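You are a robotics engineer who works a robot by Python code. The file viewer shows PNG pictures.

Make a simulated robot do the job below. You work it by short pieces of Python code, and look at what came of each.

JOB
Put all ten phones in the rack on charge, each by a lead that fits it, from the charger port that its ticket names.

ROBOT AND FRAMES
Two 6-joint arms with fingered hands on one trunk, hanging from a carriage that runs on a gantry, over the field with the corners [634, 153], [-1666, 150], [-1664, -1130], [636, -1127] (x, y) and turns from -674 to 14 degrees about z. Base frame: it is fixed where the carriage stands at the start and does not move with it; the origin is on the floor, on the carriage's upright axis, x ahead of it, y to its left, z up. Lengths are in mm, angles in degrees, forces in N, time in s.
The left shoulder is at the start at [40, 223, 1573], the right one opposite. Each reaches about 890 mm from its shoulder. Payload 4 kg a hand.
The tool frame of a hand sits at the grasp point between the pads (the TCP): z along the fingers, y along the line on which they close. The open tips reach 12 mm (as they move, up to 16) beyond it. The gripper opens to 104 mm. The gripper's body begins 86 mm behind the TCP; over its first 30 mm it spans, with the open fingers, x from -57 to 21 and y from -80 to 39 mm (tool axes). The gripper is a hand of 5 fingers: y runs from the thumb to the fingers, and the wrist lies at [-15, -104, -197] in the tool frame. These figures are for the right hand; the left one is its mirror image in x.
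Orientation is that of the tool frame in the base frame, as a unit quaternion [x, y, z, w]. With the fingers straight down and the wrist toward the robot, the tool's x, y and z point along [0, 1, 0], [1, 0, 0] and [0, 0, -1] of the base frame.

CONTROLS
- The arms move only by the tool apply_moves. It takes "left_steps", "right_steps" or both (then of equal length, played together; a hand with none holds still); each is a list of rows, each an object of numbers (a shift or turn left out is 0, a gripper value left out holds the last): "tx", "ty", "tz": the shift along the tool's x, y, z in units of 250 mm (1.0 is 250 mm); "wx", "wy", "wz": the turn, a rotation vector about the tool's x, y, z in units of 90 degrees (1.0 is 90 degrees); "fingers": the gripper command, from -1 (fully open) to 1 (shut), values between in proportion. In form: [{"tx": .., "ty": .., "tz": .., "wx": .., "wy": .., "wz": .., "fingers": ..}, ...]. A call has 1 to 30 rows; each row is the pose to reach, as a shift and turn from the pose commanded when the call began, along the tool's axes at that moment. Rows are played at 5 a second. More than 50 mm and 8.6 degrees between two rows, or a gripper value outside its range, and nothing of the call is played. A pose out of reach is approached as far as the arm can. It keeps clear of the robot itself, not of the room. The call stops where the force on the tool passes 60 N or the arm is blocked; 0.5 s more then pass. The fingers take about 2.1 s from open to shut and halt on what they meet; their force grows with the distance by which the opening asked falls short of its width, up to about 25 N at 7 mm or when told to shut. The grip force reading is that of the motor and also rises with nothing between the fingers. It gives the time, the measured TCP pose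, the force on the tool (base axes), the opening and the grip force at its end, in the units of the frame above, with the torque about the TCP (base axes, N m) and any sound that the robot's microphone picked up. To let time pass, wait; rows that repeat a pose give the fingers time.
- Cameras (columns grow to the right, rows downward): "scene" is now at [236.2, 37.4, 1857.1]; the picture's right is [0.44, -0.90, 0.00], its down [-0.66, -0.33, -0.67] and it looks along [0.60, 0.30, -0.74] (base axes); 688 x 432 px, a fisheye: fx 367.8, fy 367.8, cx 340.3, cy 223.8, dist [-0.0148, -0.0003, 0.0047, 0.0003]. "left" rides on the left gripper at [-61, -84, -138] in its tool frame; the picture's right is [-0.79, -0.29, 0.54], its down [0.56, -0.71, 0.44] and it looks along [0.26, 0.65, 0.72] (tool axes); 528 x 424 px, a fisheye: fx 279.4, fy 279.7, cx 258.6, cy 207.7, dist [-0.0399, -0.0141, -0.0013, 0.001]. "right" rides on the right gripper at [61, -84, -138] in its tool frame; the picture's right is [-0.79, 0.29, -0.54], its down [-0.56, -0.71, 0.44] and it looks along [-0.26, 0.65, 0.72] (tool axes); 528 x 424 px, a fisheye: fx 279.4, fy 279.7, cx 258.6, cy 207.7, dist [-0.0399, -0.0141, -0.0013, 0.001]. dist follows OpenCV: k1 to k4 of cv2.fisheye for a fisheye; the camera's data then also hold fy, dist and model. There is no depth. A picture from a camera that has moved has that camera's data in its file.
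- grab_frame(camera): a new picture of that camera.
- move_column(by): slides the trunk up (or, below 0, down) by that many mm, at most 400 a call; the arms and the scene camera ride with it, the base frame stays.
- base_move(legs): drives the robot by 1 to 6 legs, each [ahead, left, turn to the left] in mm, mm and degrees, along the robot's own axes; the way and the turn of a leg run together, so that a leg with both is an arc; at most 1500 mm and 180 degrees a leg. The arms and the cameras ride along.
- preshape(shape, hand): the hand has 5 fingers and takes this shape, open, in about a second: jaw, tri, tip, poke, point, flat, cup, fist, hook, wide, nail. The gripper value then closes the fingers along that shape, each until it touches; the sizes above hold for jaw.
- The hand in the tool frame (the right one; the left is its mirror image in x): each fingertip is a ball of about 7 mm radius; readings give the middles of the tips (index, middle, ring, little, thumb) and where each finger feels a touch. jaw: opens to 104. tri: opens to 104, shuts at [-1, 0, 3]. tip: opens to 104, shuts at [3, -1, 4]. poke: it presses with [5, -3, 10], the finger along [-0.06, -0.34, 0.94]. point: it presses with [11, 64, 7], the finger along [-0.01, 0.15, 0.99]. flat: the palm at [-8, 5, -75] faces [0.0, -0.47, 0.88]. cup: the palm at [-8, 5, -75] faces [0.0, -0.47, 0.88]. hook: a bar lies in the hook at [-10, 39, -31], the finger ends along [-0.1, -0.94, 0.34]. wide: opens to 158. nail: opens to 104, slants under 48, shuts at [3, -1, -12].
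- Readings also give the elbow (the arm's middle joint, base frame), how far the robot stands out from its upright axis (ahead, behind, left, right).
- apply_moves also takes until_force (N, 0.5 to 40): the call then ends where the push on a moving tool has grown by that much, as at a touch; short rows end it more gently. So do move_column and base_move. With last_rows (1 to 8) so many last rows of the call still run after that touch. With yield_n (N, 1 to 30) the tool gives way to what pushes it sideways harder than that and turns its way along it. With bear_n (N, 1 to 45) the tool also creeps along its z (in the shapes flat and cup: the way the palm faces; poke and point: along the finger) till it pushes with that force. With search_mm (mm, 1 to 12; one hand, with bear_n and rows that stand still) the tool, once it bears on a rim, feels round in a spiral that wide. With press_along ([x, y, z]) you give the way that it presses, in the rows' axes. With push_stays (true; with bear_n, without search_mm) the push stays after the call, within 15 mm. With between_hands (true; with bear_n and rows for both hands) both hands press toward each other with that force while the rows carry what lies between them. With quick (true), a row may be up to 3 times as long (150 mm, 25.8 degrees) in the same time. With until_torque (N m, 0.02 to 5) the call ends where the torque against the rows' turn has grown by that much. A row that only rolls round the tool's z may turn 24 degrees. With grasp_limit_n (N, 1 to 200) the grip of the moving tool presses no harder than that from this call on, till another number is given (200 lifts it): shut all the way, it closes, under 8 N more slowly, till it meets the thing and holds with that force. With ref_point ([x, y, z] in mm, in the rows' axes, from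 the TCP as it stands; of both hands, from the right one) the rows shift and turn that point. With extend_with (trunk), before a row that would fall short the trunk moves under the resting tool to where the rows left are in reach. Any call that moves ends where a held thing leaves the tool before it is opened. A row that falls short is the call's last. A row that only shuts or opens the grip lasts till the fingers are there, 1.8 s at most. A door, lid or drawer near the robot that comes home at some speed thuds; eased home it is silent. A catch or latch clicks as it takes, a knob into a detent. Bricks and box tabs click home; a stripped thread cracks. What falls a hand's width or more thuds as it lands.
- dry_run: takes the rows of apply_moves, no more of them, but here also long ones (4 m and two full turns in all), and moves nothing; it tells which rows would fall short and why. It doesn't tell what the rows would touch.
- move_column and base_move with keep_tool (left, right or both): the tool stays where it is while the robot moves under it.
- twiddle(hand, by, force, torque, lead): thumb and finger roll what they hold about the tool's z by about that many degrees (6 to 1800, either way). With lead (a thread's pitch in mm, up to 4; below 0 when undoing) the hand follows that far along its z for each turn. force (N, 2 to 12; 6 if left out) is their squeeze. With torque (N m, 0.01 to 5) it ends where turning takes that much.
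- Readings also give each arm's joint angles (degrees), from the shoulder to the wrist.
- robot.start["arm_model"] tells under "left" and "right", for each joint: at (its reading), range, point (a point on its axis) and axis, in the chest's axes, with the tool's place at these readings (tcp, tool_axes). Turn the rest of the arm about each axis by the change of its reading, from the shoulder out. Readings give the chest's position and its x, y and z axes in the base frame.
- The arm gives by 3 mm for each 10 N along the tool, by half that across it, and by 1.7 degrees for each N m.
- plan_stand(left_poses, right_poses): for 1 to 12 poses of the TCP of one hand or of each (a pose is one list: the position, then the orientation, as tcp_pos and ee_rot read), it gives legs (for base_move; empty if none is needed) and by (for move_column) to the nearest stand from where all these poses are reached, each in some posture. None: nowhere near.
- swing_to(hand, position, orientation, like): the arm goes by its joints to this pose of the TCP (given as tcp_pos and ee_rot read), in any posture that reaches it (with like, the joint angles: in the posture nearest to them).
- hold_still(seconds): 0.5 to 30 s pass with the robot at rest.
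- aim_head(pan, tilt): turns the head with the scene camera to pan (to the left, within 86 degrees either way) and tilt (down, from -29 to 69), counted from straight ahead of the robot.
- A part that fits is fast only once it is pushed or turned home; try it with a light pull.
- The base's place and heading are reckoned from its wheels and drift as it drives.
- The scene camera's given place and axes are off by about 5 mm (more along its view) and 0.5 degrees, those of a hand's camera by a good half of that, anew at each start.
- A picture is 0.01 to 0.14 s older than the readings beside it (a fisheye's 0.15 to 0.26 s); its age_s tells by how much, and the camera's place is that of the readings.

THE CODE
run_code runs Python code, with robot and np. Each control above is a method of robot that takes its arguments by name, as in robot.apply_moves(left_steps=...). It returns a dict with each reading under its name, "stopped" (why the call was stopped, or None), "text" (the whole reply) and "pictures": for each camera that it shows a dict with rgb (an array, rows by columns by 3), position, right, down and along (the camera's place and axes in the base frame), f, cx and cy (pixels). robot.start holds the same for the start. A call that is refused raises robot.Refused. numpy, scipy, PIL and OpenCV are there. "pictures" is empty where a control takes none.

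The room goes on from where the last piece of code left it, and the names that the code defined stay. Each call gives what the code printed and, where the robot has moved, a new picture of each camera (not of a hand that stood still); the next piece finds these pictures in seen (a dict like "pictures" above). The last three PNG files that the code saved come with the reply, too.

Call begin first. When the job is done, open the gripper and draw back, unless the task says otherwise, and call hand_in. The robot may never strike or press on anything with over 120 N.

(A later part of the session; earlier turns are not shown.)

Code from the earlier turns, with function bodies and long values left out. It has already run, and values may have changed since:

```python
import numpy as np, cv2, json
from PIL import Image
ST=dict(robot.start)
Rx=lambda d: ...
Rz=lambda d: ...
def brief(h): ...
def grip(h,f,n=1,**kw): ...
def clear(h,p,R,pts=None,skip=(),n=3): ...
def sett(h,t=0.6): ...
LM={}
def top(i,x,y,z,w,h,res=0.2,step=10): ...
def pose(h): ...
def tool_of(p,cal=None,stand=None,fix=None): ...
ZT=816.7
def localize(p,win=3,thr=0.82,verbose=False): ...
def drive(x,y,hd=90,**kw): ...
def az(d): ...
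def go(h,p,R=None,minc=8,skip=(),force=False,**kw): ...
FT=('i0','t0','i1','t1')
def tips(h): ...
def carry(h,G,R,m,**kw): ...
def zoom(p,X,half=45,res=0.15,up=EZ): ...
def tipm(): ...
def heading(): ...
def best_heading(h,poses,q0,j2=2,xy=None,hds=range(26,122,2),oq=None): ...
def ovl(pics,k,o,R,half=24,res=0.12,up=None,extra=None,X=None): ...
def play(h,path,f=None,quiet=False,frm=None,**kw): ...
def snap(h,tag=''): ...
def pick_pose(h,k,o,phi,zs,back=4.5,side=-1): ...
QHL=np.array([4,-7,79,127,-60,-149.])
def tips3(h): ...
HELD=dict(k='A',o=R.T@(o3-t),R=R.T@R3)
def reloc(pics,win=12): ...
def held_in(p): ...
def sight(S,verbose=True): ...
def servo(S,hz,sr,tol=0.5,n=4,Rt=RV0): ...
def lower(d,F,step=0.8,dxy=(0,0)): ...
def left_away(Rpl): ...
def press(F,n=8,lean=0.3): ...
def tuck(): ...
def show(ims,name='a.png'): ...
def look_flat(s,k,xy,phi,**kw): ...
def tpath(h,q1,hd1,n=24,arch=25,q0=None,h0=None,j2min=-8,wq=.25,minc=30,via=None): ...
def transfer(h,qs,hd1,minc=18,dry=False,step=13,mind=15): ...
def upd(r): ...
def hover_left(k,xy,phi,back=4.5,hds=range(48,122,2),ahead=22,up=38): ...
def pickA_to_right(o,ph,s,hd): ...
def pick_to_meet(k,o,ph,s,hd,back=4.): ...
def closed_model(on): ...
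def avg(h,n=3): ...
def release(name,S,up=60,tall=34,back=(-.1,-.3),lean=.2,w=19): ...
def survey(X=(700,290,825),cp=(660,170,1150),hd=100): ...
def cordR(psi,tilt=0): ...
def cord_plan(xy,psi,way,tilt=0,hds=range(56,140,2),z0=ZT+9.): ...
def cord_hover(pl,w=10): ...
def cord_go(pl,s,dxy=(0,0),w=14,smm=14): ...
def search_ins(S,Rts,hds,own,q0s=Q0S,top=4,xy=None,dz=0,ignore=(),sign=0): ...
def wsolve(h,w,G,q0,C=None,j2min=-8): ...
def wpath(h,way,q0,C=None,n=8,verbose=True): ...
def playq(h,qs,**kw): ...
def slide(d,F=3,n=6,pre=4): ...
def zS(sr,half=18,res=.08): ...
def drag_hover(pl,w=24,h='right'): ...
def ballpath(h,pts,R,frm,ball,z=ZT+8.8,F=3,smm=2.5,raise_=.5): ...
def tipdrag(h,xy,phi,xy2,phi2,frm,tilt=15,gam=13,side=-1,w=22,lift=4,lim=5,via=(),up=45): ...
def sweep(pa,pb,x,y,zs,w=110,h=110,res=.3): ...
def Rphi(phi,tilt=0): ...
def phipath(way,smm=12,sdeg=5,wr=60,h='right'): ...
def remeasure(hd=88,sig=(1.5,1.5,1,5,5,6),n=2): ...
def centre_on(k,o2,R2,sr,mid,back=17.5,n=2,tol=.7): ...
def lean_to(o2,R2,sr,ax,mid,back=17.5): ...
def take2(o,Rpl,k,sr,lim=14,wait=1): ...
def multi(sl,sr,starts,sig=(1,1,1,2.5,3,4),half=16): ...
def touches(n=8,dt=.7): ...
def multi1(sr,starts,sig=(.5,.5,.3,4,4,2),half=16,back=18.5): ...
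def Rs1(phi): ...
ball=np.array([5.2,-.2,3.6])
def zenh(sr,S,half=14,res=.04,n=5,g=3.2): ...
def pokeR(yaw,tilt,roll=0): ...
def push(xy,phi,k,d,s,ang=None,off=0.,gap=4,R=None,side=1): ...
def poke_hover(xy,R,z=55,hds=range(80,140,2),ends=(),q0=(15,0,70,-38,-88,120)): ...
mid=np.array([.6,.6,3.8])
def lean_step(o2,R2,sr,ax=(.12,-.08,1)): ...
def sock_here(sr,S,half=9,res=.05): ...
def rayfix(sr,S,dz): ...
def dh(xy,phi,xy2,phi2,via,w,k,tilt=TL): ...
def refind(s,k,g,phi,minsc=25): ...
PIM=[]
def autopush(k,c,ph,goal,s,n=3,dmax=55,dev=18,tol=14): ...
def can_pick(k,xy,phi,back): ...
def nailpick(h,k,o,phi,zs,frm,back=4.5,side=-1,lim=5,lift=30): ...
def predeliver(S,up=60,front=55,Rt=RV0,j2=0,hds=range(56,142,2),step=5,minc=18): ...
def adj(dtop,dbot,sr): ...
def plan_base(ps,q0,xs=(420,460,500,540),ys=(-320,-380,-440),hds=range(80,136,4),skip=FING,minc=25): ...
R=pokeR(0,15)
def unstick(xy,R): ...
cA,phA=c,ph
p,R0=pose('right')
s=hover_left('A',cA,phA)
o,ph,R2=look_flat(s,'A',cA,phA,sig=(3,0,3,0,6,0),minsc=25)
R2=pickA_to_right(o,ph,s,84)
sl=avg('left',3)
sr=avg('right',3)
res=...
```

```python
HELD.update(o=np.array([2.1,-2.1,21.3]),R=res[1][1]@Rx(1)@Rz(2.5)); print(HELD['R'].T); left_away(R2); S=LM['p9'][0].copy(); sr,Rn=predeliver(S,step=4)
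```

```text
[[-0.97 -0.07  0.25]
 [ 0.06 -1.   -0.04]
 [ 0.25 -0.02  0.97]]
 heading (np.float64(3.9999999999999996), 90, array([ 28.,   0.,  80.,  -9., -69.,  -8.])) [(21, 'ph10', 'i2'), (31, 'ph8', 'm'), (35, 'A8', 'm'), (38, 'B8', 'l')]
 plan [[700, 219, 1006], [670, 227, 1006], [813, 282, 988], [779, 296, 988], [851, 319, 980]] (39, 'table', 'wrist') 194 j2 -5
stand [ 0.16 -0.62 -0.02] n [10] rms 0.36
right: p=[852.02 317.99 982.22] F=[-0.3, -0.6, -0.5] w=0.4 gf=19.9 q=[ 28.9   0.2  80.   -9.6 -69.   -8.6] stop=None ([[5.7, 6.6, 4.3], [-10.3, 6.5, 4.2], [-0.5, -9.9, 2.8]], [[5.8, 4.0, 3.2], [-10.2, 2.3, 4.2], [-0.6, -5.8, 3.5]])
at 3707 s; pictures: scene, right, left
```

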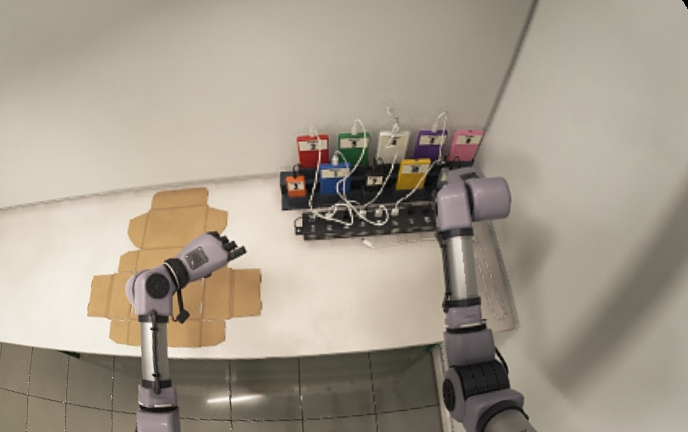

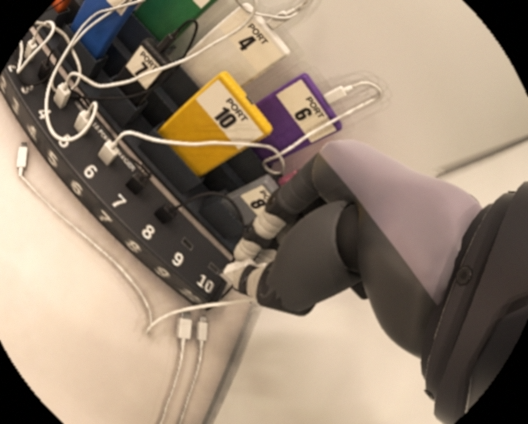

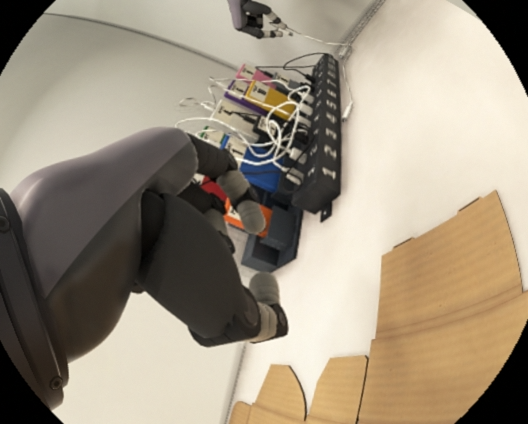

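```python
carry('right',S+[0,-25,44],Rn,tipm(),minc=3); carry('right',S+[0,0,22],Rn,tipm(),minc=0); sr,e=sight(S); print(brief('right'),tips3('right'))
res=multi1(sr,[(np.zeros(3),0,0,0),(np.zeros(3),2,0,0),(np.zeros(3),-2,0,0)],sig=(.5,.5,.3,3,3,2),half=17)
```

```text
tip-socket [-0.4  -1.72 22.55] tilt [-0.16 -0.04  0.39]
right: p=[850.28 371.78 912.33] F=[0.1, 0.0, 0.2] w=0.0 gf=19.8 q=[ 38.6   0.2  50.1 -11.4 -49.4  -5. ] stop=None ([[5.7, 6.6, 4.3], [-9.5, 5.2, 3.4], [0.1, -11.2, 2.4]], [[5.7, 3.7, 4.1], [-9.3, 1.0, 3.9], [-0.3, -6.0, 3.0]])
46.2 [ 1.3  -2.65 21.47] [ 0.21 -0.05  0.98] [-0.98 -0.05  0.21] pivot [-2.61 -1.76  3.42]
44.4 [ 1.13 -2.36 21.54] [ 0.2  -0.03  0.98] [-0.98 -0.05  0.2 ] pivot [-2.61 -1.83  3.43]
47.1 [ 1.39 -2.78 21.44] [ 0.21 -0.06  0.97] [-0.98 -0.06  0.21] pivot [-2.59 -1.72  3.41]
at 3709 s; pictures: scene, right, a.png
```

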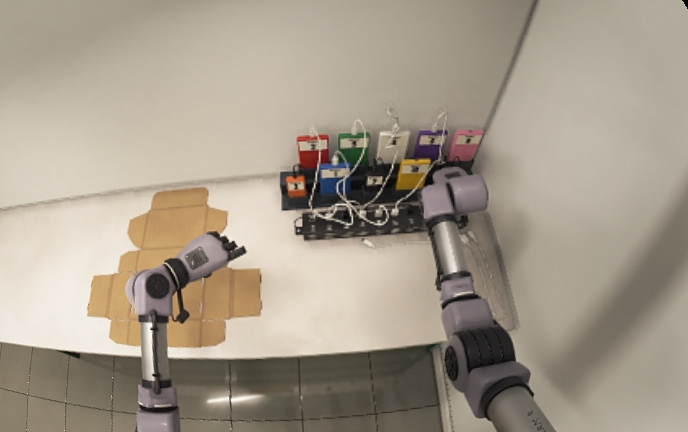

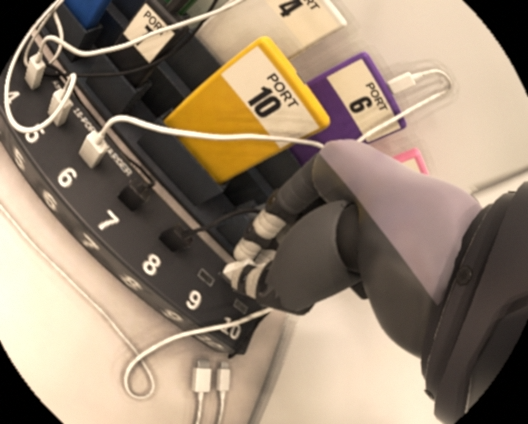

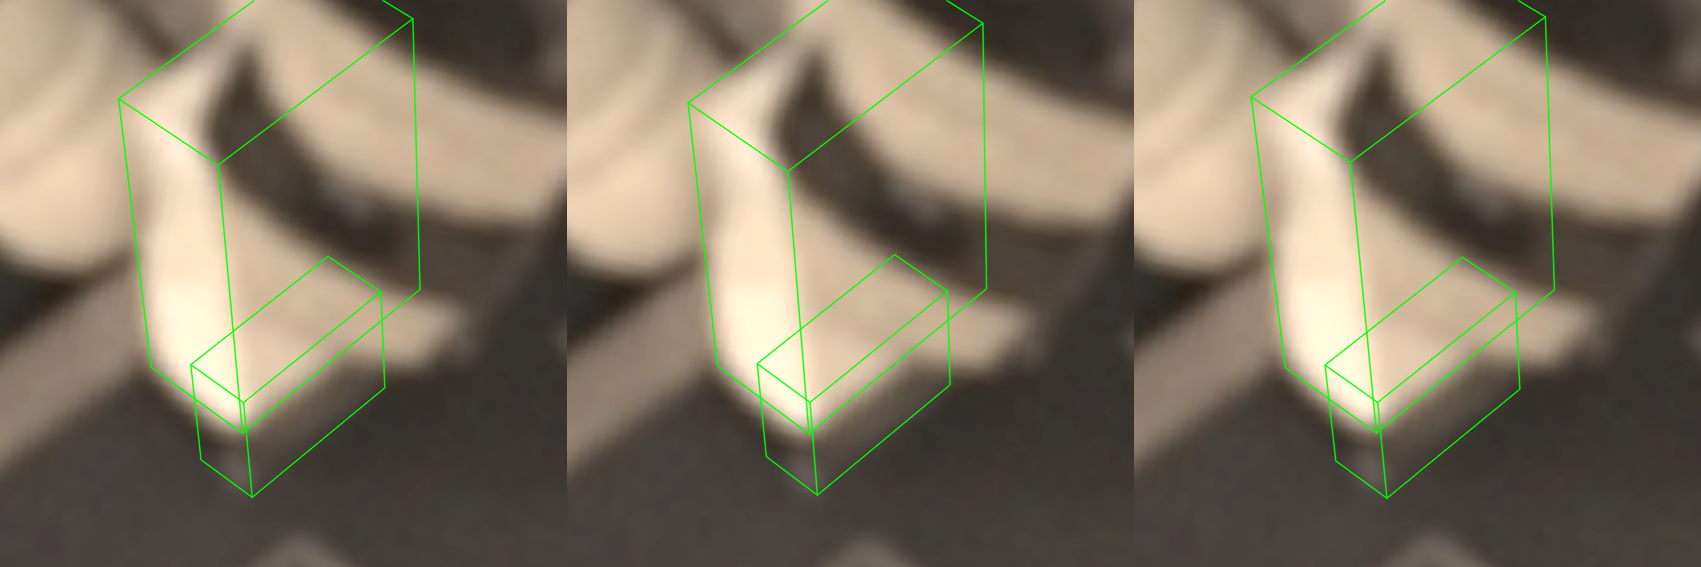

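```python
HELD.update(o=res[0][0],R=res[0][1]); sr=servo(S,3,sr,tol=.5,n=3); lower(11,3); sr,e=sight(S); o_,R_=held_in(sr); print(brief('right'),tips3('right')); show([ovl([sr],'A',o_,R_,16,.06,X=S),zenh(sr,S,16,.06,g=2.2)])
```

```text
tip-socket [ 0.03 -0.28  1.2 ] tilt [ 0.31  0.18 -0.03]
 tip-socket [-0.18  0.22  2.88] tilt [-0.13  0.23 -0.01]
 lower [ 2.4  -1.32 -3.19] F [-0.1, -0.2, 1.3] ['stopped in row 8 (right hand): the force on the tool changed by as much as was asked; the '] {}
 tip-socket [ 0.26  0.19 -0.8 ] tilt [-0.19  0.24 -0.01]
right: p=[852.28 374.64 888.62] F=[-0.5, -0.5, 0.8] w=0.0 gf=19.8 q=[ 39.1   0.9  44.9  -9.6 -43.5  -2.8] stop=None ([[5.7, 6.6, 4.3], [-9.5, 5.2, 3.4], [0.1, -11.2, 2.4]], [[6.0, 3.0, 3.6], [-9.4, 1.2, 3.7], [0.4, -5.5, 2.8]])
at 3714 s; pictures: scene, right, a.png
```

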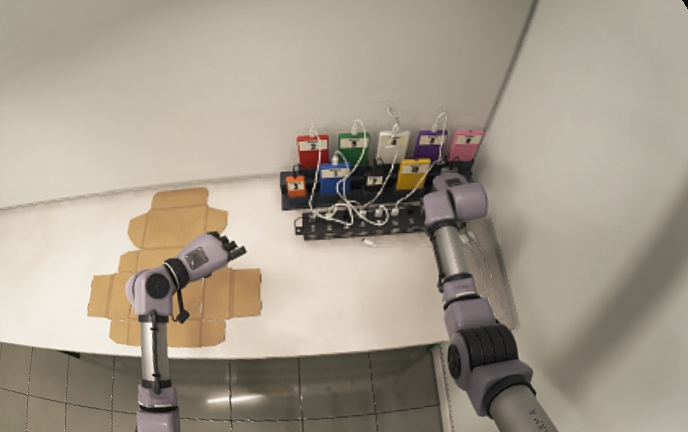

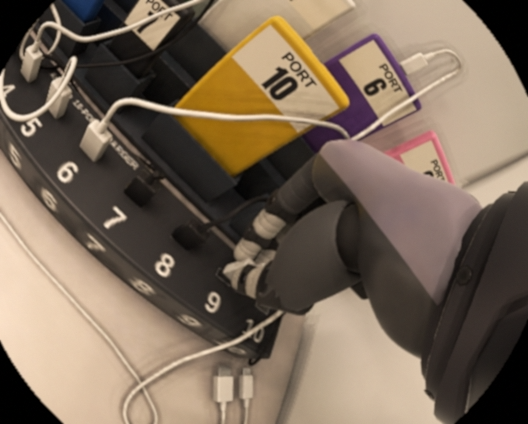

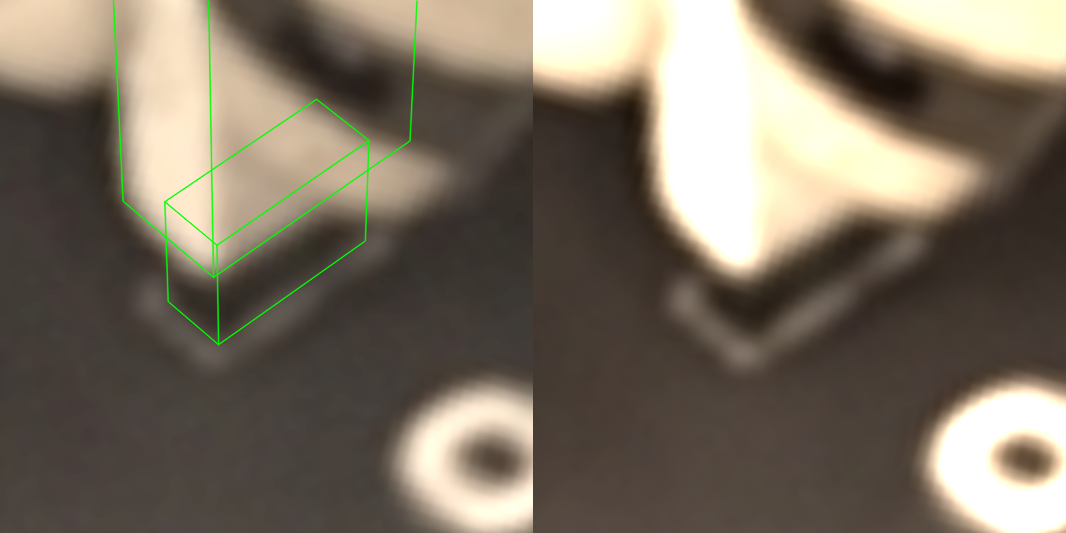

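```python
grip('right',1,2,grasp_limit_n=22); r=press(16.5); sr,e=sight(S); print(tips3('right'))
if e[2]<-7:
    press(19.5,n=4); sr,e=sight(S); s=release('A9',S,up=70); p,R0=pose('right'); go('right',p+[-10,-60,40],R0); sett('right',.6); s0=snap('right'); reloc([s0])
    s=survey(X=(730,290,825),cp=(690,150,1130),hd=106)
    show([zoom(s0,S+[0,0,10],45,.15)[0],top(s,760,280,ZT+4,380,240,.42,40)])
```

```text
press 16.5 [ 0.4   1.27 -5.21] F [-0.8, -1.9, 14.8] []
 tip-socket [ 0.74  1.95 -5.29] tilt [0.43 0.15 0.12]
([[5.7, 6.6, 4.3], [-9.6, 6.0, 3.9], [-0.7, -9.9, 2.8]], [[6.0, 3.8, 3.4], [-10.3, 1.7, 4.1], [-0.9, -6.1, 2.8]])
at 3718 s; pictures: scene, right
```

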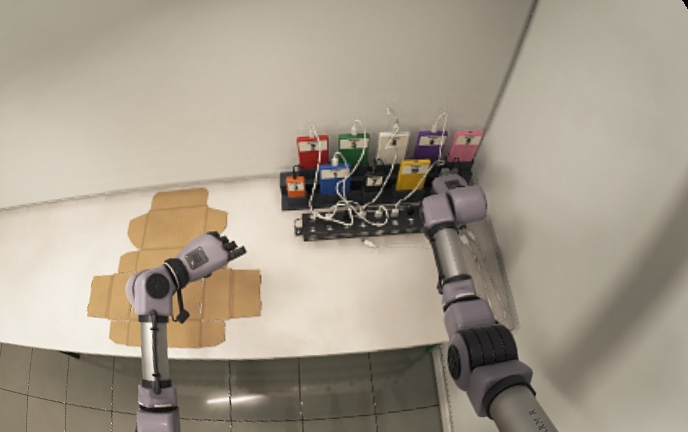

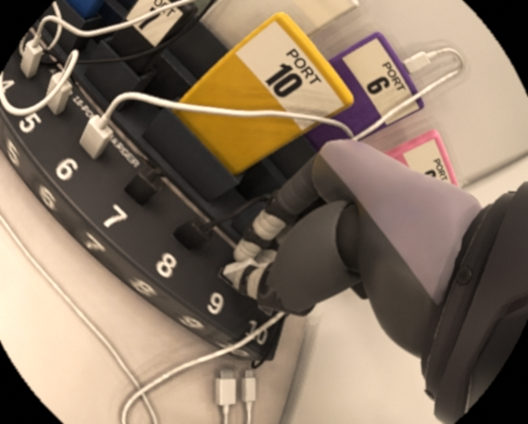

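```python
r=press(19.5,n=6,lean=.42); sr,e=sight(S); print(tips3('right')); o_,R_=held_in(sr); show([ovl([sr],'A',o_,R_,16,.06,X=S),zenh(sr,S,16,.06,g=2.2)])
```

```text
!! heard snap at 3718.9
 press 19.5 [-0.2  -0.22 -4.6 ] F [-2.7, -0.4, 20.3] ['heard: snap']
 tip-socket [  0.24   1.22 -10.14] tilt [0.81 0.16 0.16]
([[5.7, 6.6, 4.3], [-9.8, 4.9, 3.9], [-0.7, -9.9, 2.8]], [[5.8, 2.6, 4.5], [-10.3, 1.5, 3.3], [-1.0, -5.4, 3.8]])
at 3719 s; pictures: scene, right, a.png
```

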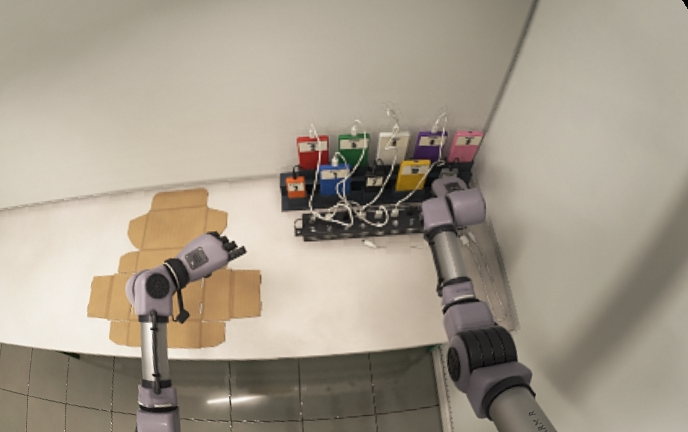

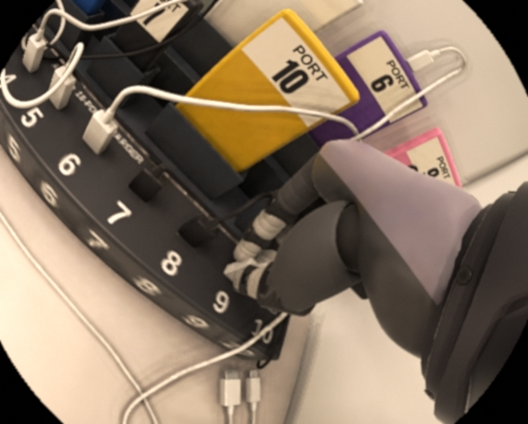

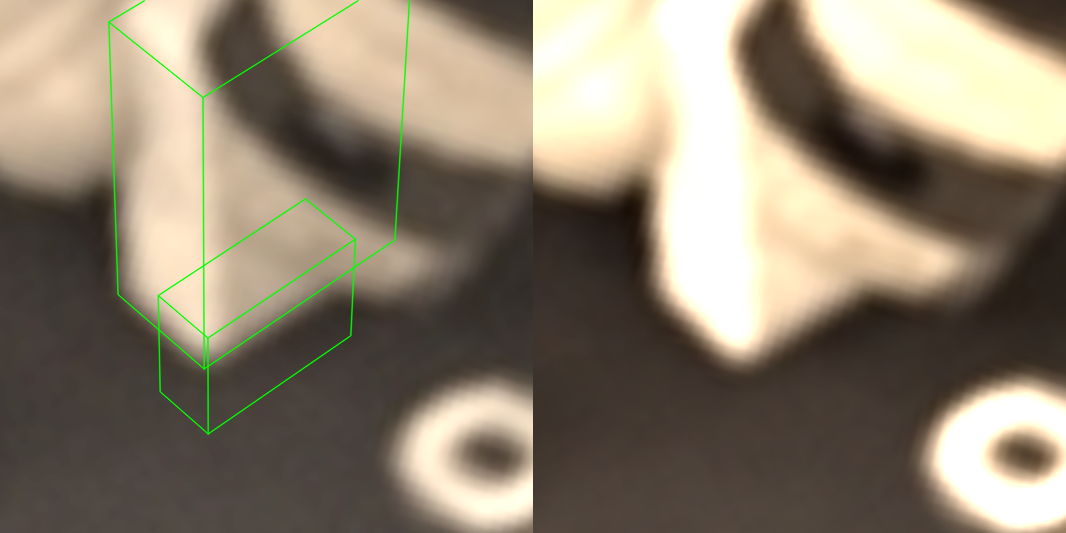

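```python
s=release('A9',S,up=70); p,R0=pose('right'); go('right',p+[-10,-60,40],R0); sett('right',.6); s0=snap('right'); reloc([s0])
s=survey(X=(730,290,825),cp=(690,150,1130),hd=106)
show([zoom(s0,S+[0,0,10],45,.15)[0],top(s,760,280,ZT+4,380,240,.42,40)])
```

```text
unloaded [-0.4  5.1  1.4] 3
 open [-0.8, -0.5, 0.4] ([[7.0, 16.6, 4.8], [-10.1, 16.8, 3.8], [0.5, -18.3, 3.3]], None)
right: p=[847.69 356.53 946.07] F=[-0.4, -0.2, -0.1] w=18.4 gf=0.1 q=[ 34.    0.4  64.9  -8.7 -58.2  -5.7] stop=None None
stand [-0.27 -0.01  0.08] n [9] rms 0.3
look right q [  5.  15. 116.   6. -82.  11.] tcp [742. 250. 999.] cam [ 690.  150. 1130.] pix [175. 275.] [(123, 'side', 'el')]
 plan [[872, 235, 1008], [705, 306, 1008], [742, 250, 999]] (69, 'side', 'l') 379 j2 -1
stand [-1.06 -0.92  0.09] n [10] rms 0.68
at 3739 s; pictures: scene, right, left, a.png
```

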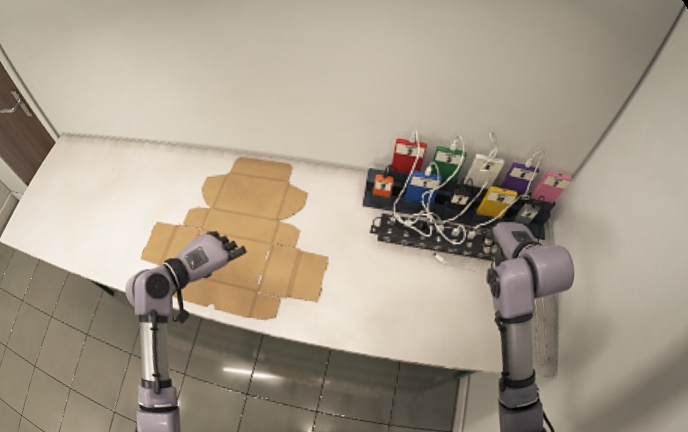

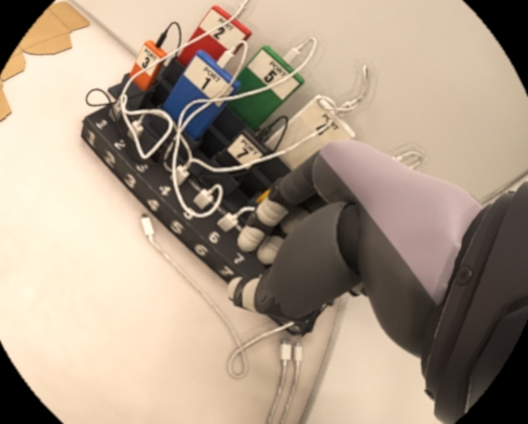

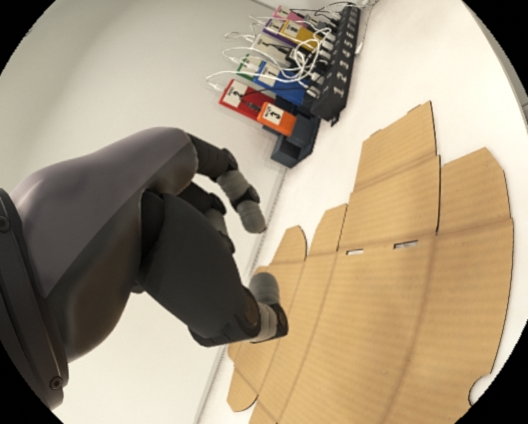

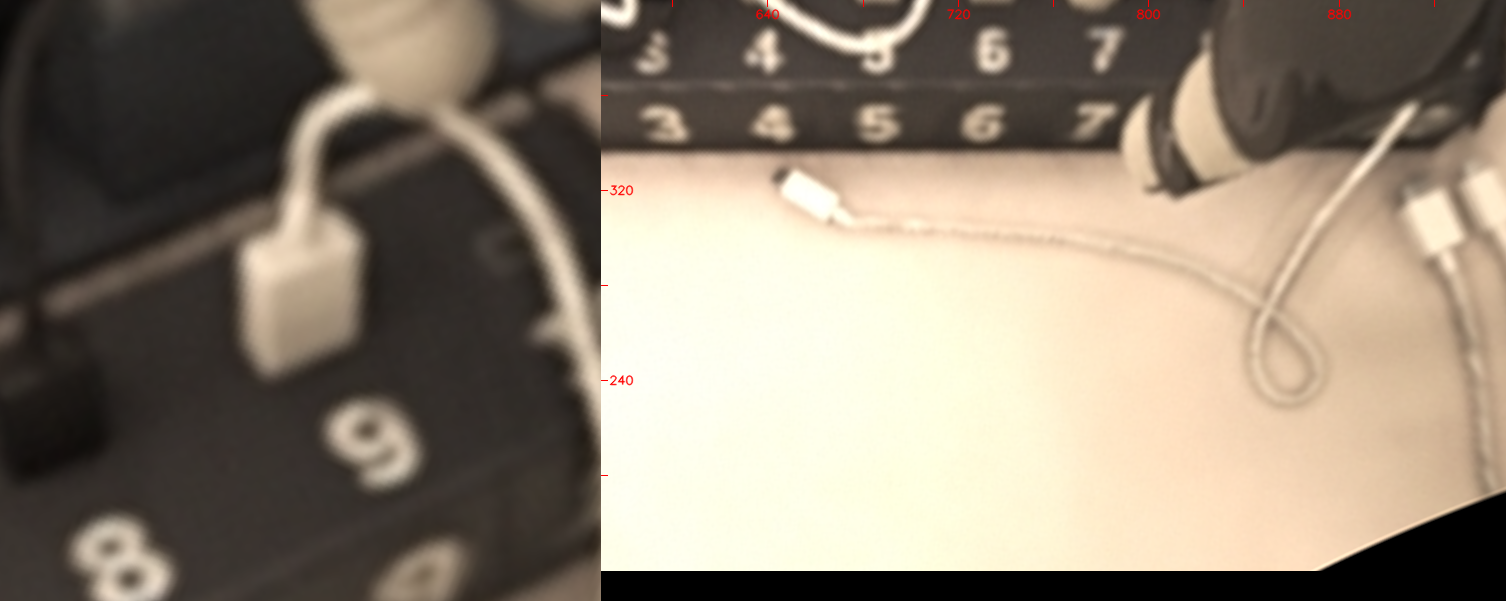

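```python
R=pokeR(0,25); s=poke_hover((695,295),R,z=62,ends=[(671,326),(640,285)]); unstick((720,255),R)
go('right',np.array([690,300,ZT+50])-R@ball,R,minc=3); sett('right',.5); s=avg('right',2); localize(s,3); c,ph=refind(s,'C',(657,318),144,minsc=30); print(ST['right_fingertips'][0]); show([top(s,665,315,ZT+5,90,70,.13,10),PIM[-1]])
```

```text
heading (np.float64(13.542922669981683), 118, array([ 12.,  -4.,  66., -48., -81., 137.]))
 plan [[775, 251, 955], [654, 288, 955], [695, 289, 880]] (36, 'chg', 'i0') 406 j2 3
stand [-2.35 -0.68  0.07] n [8] rms 0.7
[4.8, -1.0, 3.0]
 found C [657.42 317.13] 148.4 60.0
[4.8, -1.0, 3.0]
at 3749 s; pictures: scene, right, left, a.png
```

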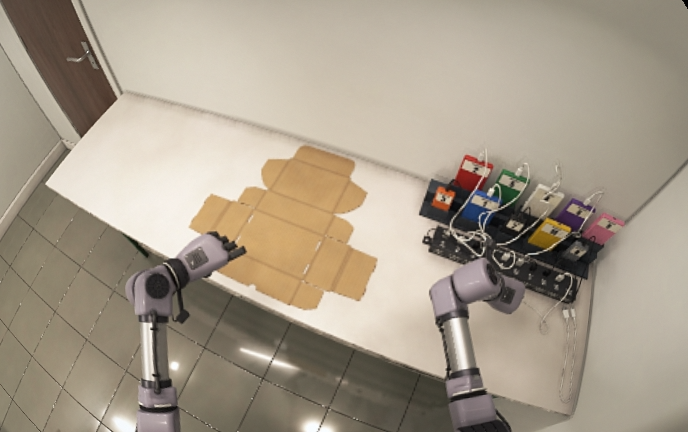

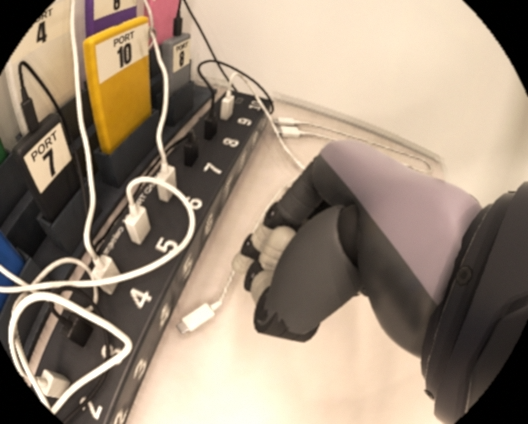

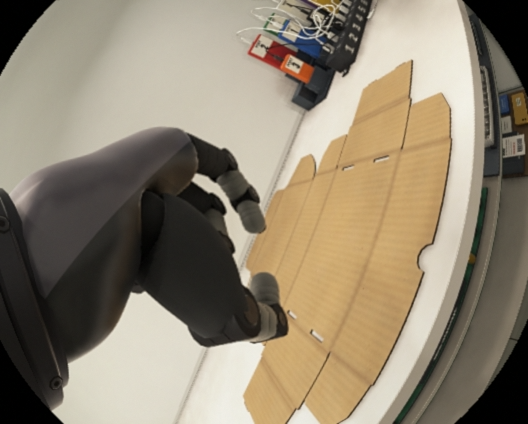

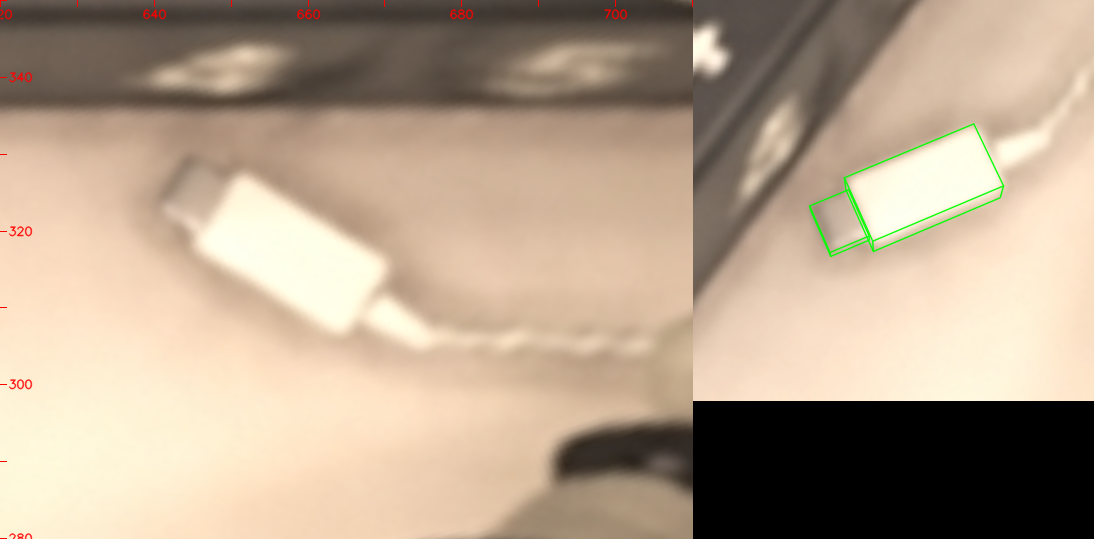

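```python
s=ballpath('right',[(674.5,325),(666.5,326.3),(654,311),(636,287)],R,tool_of(s),ball,z=ZT+7.8)
p,R0=pose('right'); play('right',[(p+[z*.7,-z*.05,z],R0) for z in(5,16,32,55)]); sett('right',.5); s=snap('right'); localize(s,3); show([top(s,645,285,ZT+5,120,100,.16,10)])
```

```text
down [-2.09  0.65 -0.51] [[1.5, 2.4, 10.7], None, None, None, None]
 ball [672.91 324.21 824.36]
right: p=[636.48 279.99 825.85] F=[-0.3, 0.0, -0.5] w=0.1 gf=0.2 q=[ 12.6  -3.7  65.1 -48.1 -81.2 136.2] stop=None None
at 3761 s; pictures: scene, right, a.png
```

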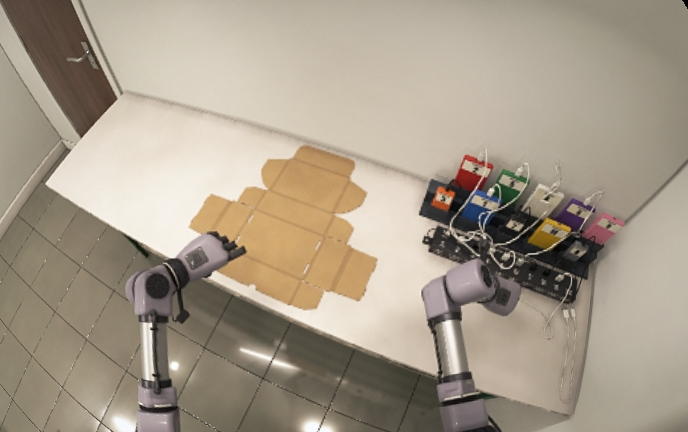

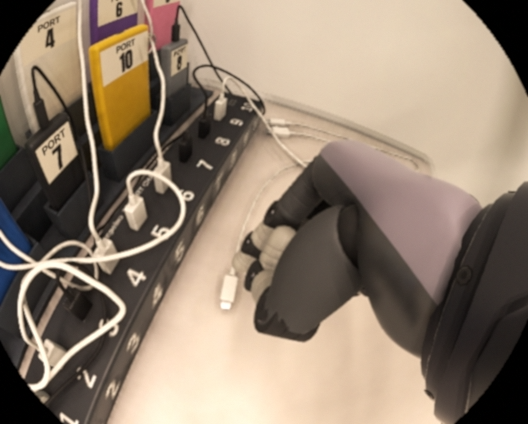

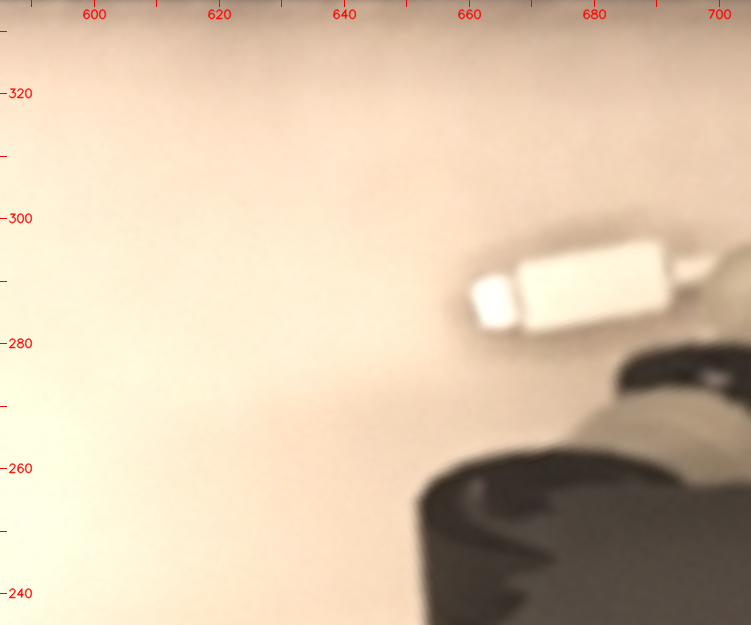

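```python
s,g=push((680,289),189,'C',45,s,off=-4,ang=268,R=pokeR(0,18)); p,R0=pose('right'); go('right',p+[25,15,0],R0,minc=5); sett('right',.5); s=snap('right'); localize(s,3); show([top(s,680,250,ZT+5,120,100,.16,10)]); c,ph=refind(s,'C',g,182,minsc=30)
def pick_stands(k,xy,phi,back,xs=(541,),ys=(-320,-360,-400,-440)):
    o=np.r_[np.array(xy,float)+az(phi)[:2]*11.25,0.]; Pp,Rp=pick_pose('left',k,o,phi,ZT,back); Ph=Pp+az(phi)*22+[0,0,38]
    for x in xs:
        for y in ys: print(x,y,best_heading('left',[(Pp,Rp),(Ph,Rp)],[10,0,80,0,-60,40],j2=1,hds=range(48,70,2),xy=(x,y)))
    print(clear('left',Pp,Rp,skip=FT))
pick_stands('C',c,ph,5.5)
```

```text
down [-2.23  0.6  -1.45] [[0.4, 2.7, 11.2], None, None, None, None]
 ball [680.83 306.37 824.61]
right: p=[681.05 251.76 826.12] F=[0.5, 0.6, 0.8] w=0.1 gf=0.0 q=[  7.8   0.1  74.3 -40.1 -87.5 127.9] stop=None [[1.3, 3.3, 10.2], None, None, None, None]
 found C [694.11 244.77] 202.1 48.0
541 -320 None
541 -360 (np.float64(36.63238286194901), 48, array([ 18.,  -8.,  67., -44., -80.,  85.]))
541 -400 (np.float64(23.523981633041778), 48, array([ 24.,  -4.,  59., -41., -78.,  86.]))
541 -440 None
[(18, 'table', 'm'), (43, 'chg', 'i2'), (77, 'A4', 'i2')]
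at 3771 s; pictures: scene, right, a.png
```

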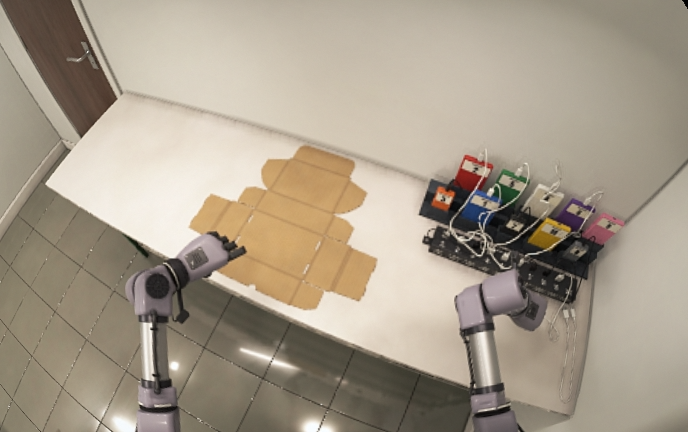

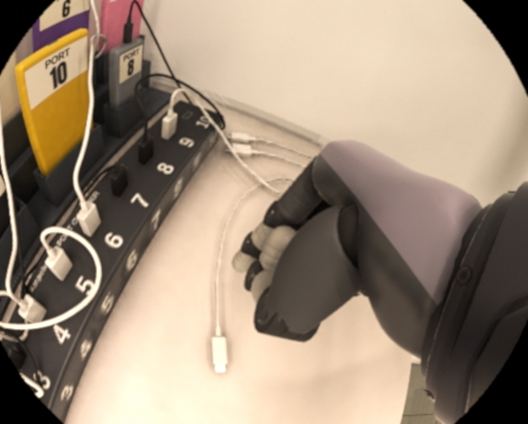

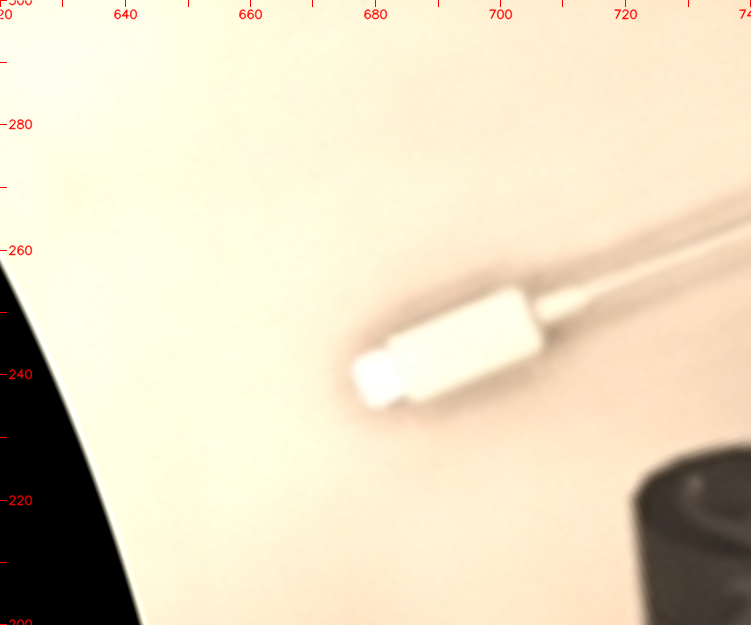

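```python
cC,phC=c,ph
p,R0=pose('right'); go('right',p+[0,-30,50],R0); upd(robot.preshape(shape='tri',hand='right')); tuck(); drive(539,-400,heading())
s=hover_left('C',cC,phC,back=5.5)
o,ph,R2=look_flat(s,'C',cC,phC,sig=(3,0,3,0,6,0),minsc=25)
```

```text
short right 3.5 0.1
drive None [ 538.13 -400.06 1382.2 ] 117.9
 heading (np.float64(24.19940058235092), 48, array([ 24.,  -4.,  58., -41., -77.,  86.])) [(18, 'table', 'm'), (43, 'chg', 'i2'), (77, 'A4', 'i2')] [(20, 'table', 'i0'), (61, 'chg', 'i2'), (84, 'A4', 'i2')]
 plan [[94, -28, 937], [277, 117, 937], [270, 84, 931], [483, 150, 931], [446, 192, 909], [688, 180, 909], [664, 233, 894]] (40, 'side', 'wrist') 288 j2 -6
stand [ 3.51 -1.5  -0.02] n [7] rms 0.47
 flat C [684.04 240.88 820.65] 202.2 [-0.21 -0.46  0.11] [69.4 69.3 69.3 69.3]
at 3797 s; pictures: scene, right, left, a.png
```

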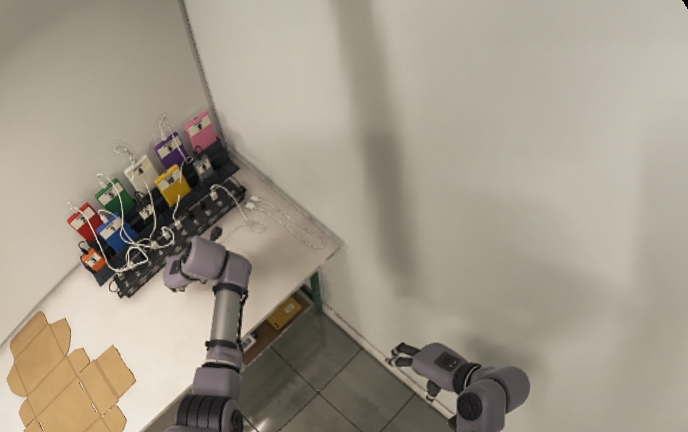

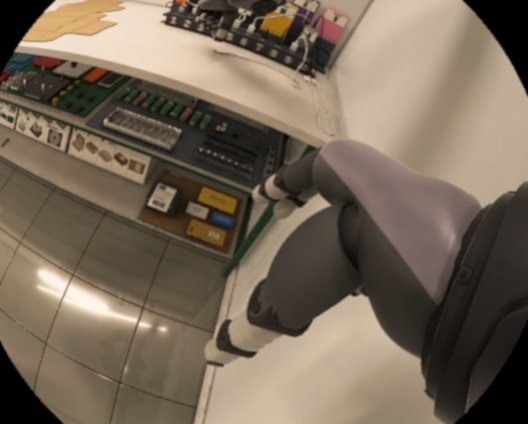

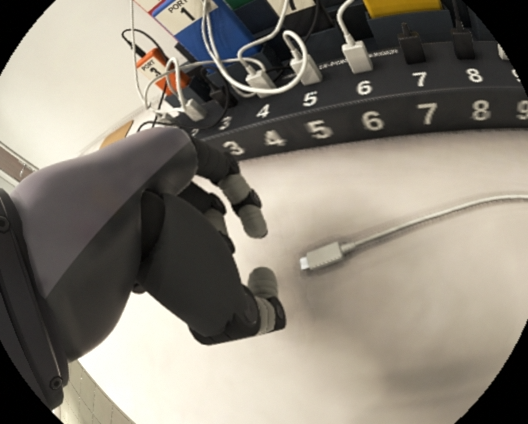

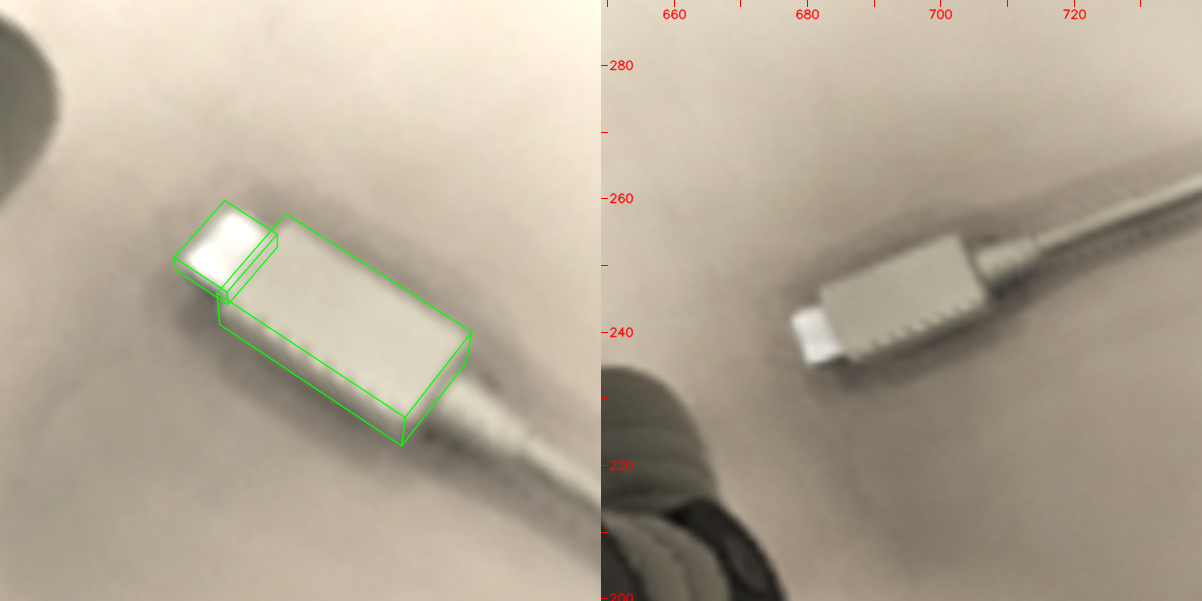

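```python
HOY=[None]
def to_handover(hd):
    p,R=pose('left')
    if p[2]<ZT+60: go('left',np.r_[p[0],min(p[1],290),ZT+70],R,smm=20)
    transfer('left',tpath('left',QHL,hd),hd,step=9)
    if HOY[0] is not None: drive(HOY[0][0],HOY[0][1],heading())
    sett('left',.8); print(brief('left'),tips('left'))
    s=snap('left'); reloc([s,snap('right')]); return s
HOY[0]=(535,-300)
o2,R2,sl,sr,d=pick_to_meet('C',o,ph,s,77,back=5.5)
assert np.abs(d).max()<3 and ST['right_touch'] is None
o2,R2,sr=centre_on('C',o2,R2,sr,mid,n=1)
```

```text
down [ 2.49  2.32 -0.17] True None
 plug-mid [1.54 1.25] h 7.9 69.2
 plug-mid [ 0.31 -0.5 ] h 6.9 73.5
 shut 7.7 5.1 ([[-7.5, 7.9, -12.3], [-0.1, -14.1, -12.8]], [[-4.7, 4.6, -8.7], [-1.6, -8.3, -10.7]]) []
 lift 7.2 5.1 ([[-7.3, 8.8, -12.0], [0.6, -13.4, -13.1]], [[-4.5, 4.3, -10.3], [-2.0, -7.7, -11.4]])
 plan [[729, 219, 915], [649, 237, 915], [728, 185, 959], [653, 204, 959], [726, 150, 991], [655, 169, 991], [722, 115, 1011], [656, 133, 1011], [688, 108, 1018]] (35, 'side', 'wrist') 157 j2 -7
drive None [ 534.34 -298.74 1381.6 ] 77.0
left: p=[ 680.82  210.08 1017.79] F=[0.6, 0.1, 0.4] w=6.7 gf=5.3 q=[   4.5   -7.2   79.   126.5  -59.8 -148.6] stop=None ([[-8.1, 8.7, -12.3], [0.6, -13.4, -13.1]], [[-4.3, 3.8, -9.3], [-2.1, -8.2, -9.4]])
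stand [ 1.03 -0.8   0.05] n [3, 5] rms 0.29
 inleft [ 1.64 -0.03 -1.75 -3.41 -5.67 -0.98] [46.7 44.6 32.6 32.6]
 square [   4.   -8.   79.  130.  -59. -145.   -7.   -6.   92.  128.  -29.  -22.] [ 2.1  -0.82 14.08]
 approach [ -7.  -6.  91. 129. -30. -23.] 0.0 (71, 'table', 'wrist') 39 4
 fix [-0.55  0.01  0.41  0.06 -0.   -0.  ] [-0.18  0.17  0.07  0.03 -0.05  0.07]
 off [ 0.84  1.14 -0.94] None ([[-8.1, 8.7, -12.3], [0.6, -13.4, -13.1]], [[-4.0, 4.2, -8.4], [-2.0, -7.1, -9.8]])
 fit2 [-0.61 -2.43  0.2   0.75 -1.35  0.32] [81.2 73.3 71.8 70.6]
[-0.8  -2.53  0.2 ]
 plug centre in hand [2.26 2.98 4.58] axis [ 0.2  -0.02  0.98] x [-0.97  0.17  0.2 ]
 fit2 [-0.6  -1.26  0.26 -1.73  0.81  3.45] [85.5 85.1 73.8 73.7]
 plug centre in hand [1.52 0.63 3.69] axis [ 0.18 -0.05  0.98] x [-0.98  0.11  0.19]
at 3840 s; pictures: scene, right, left, b.png, c.png
```

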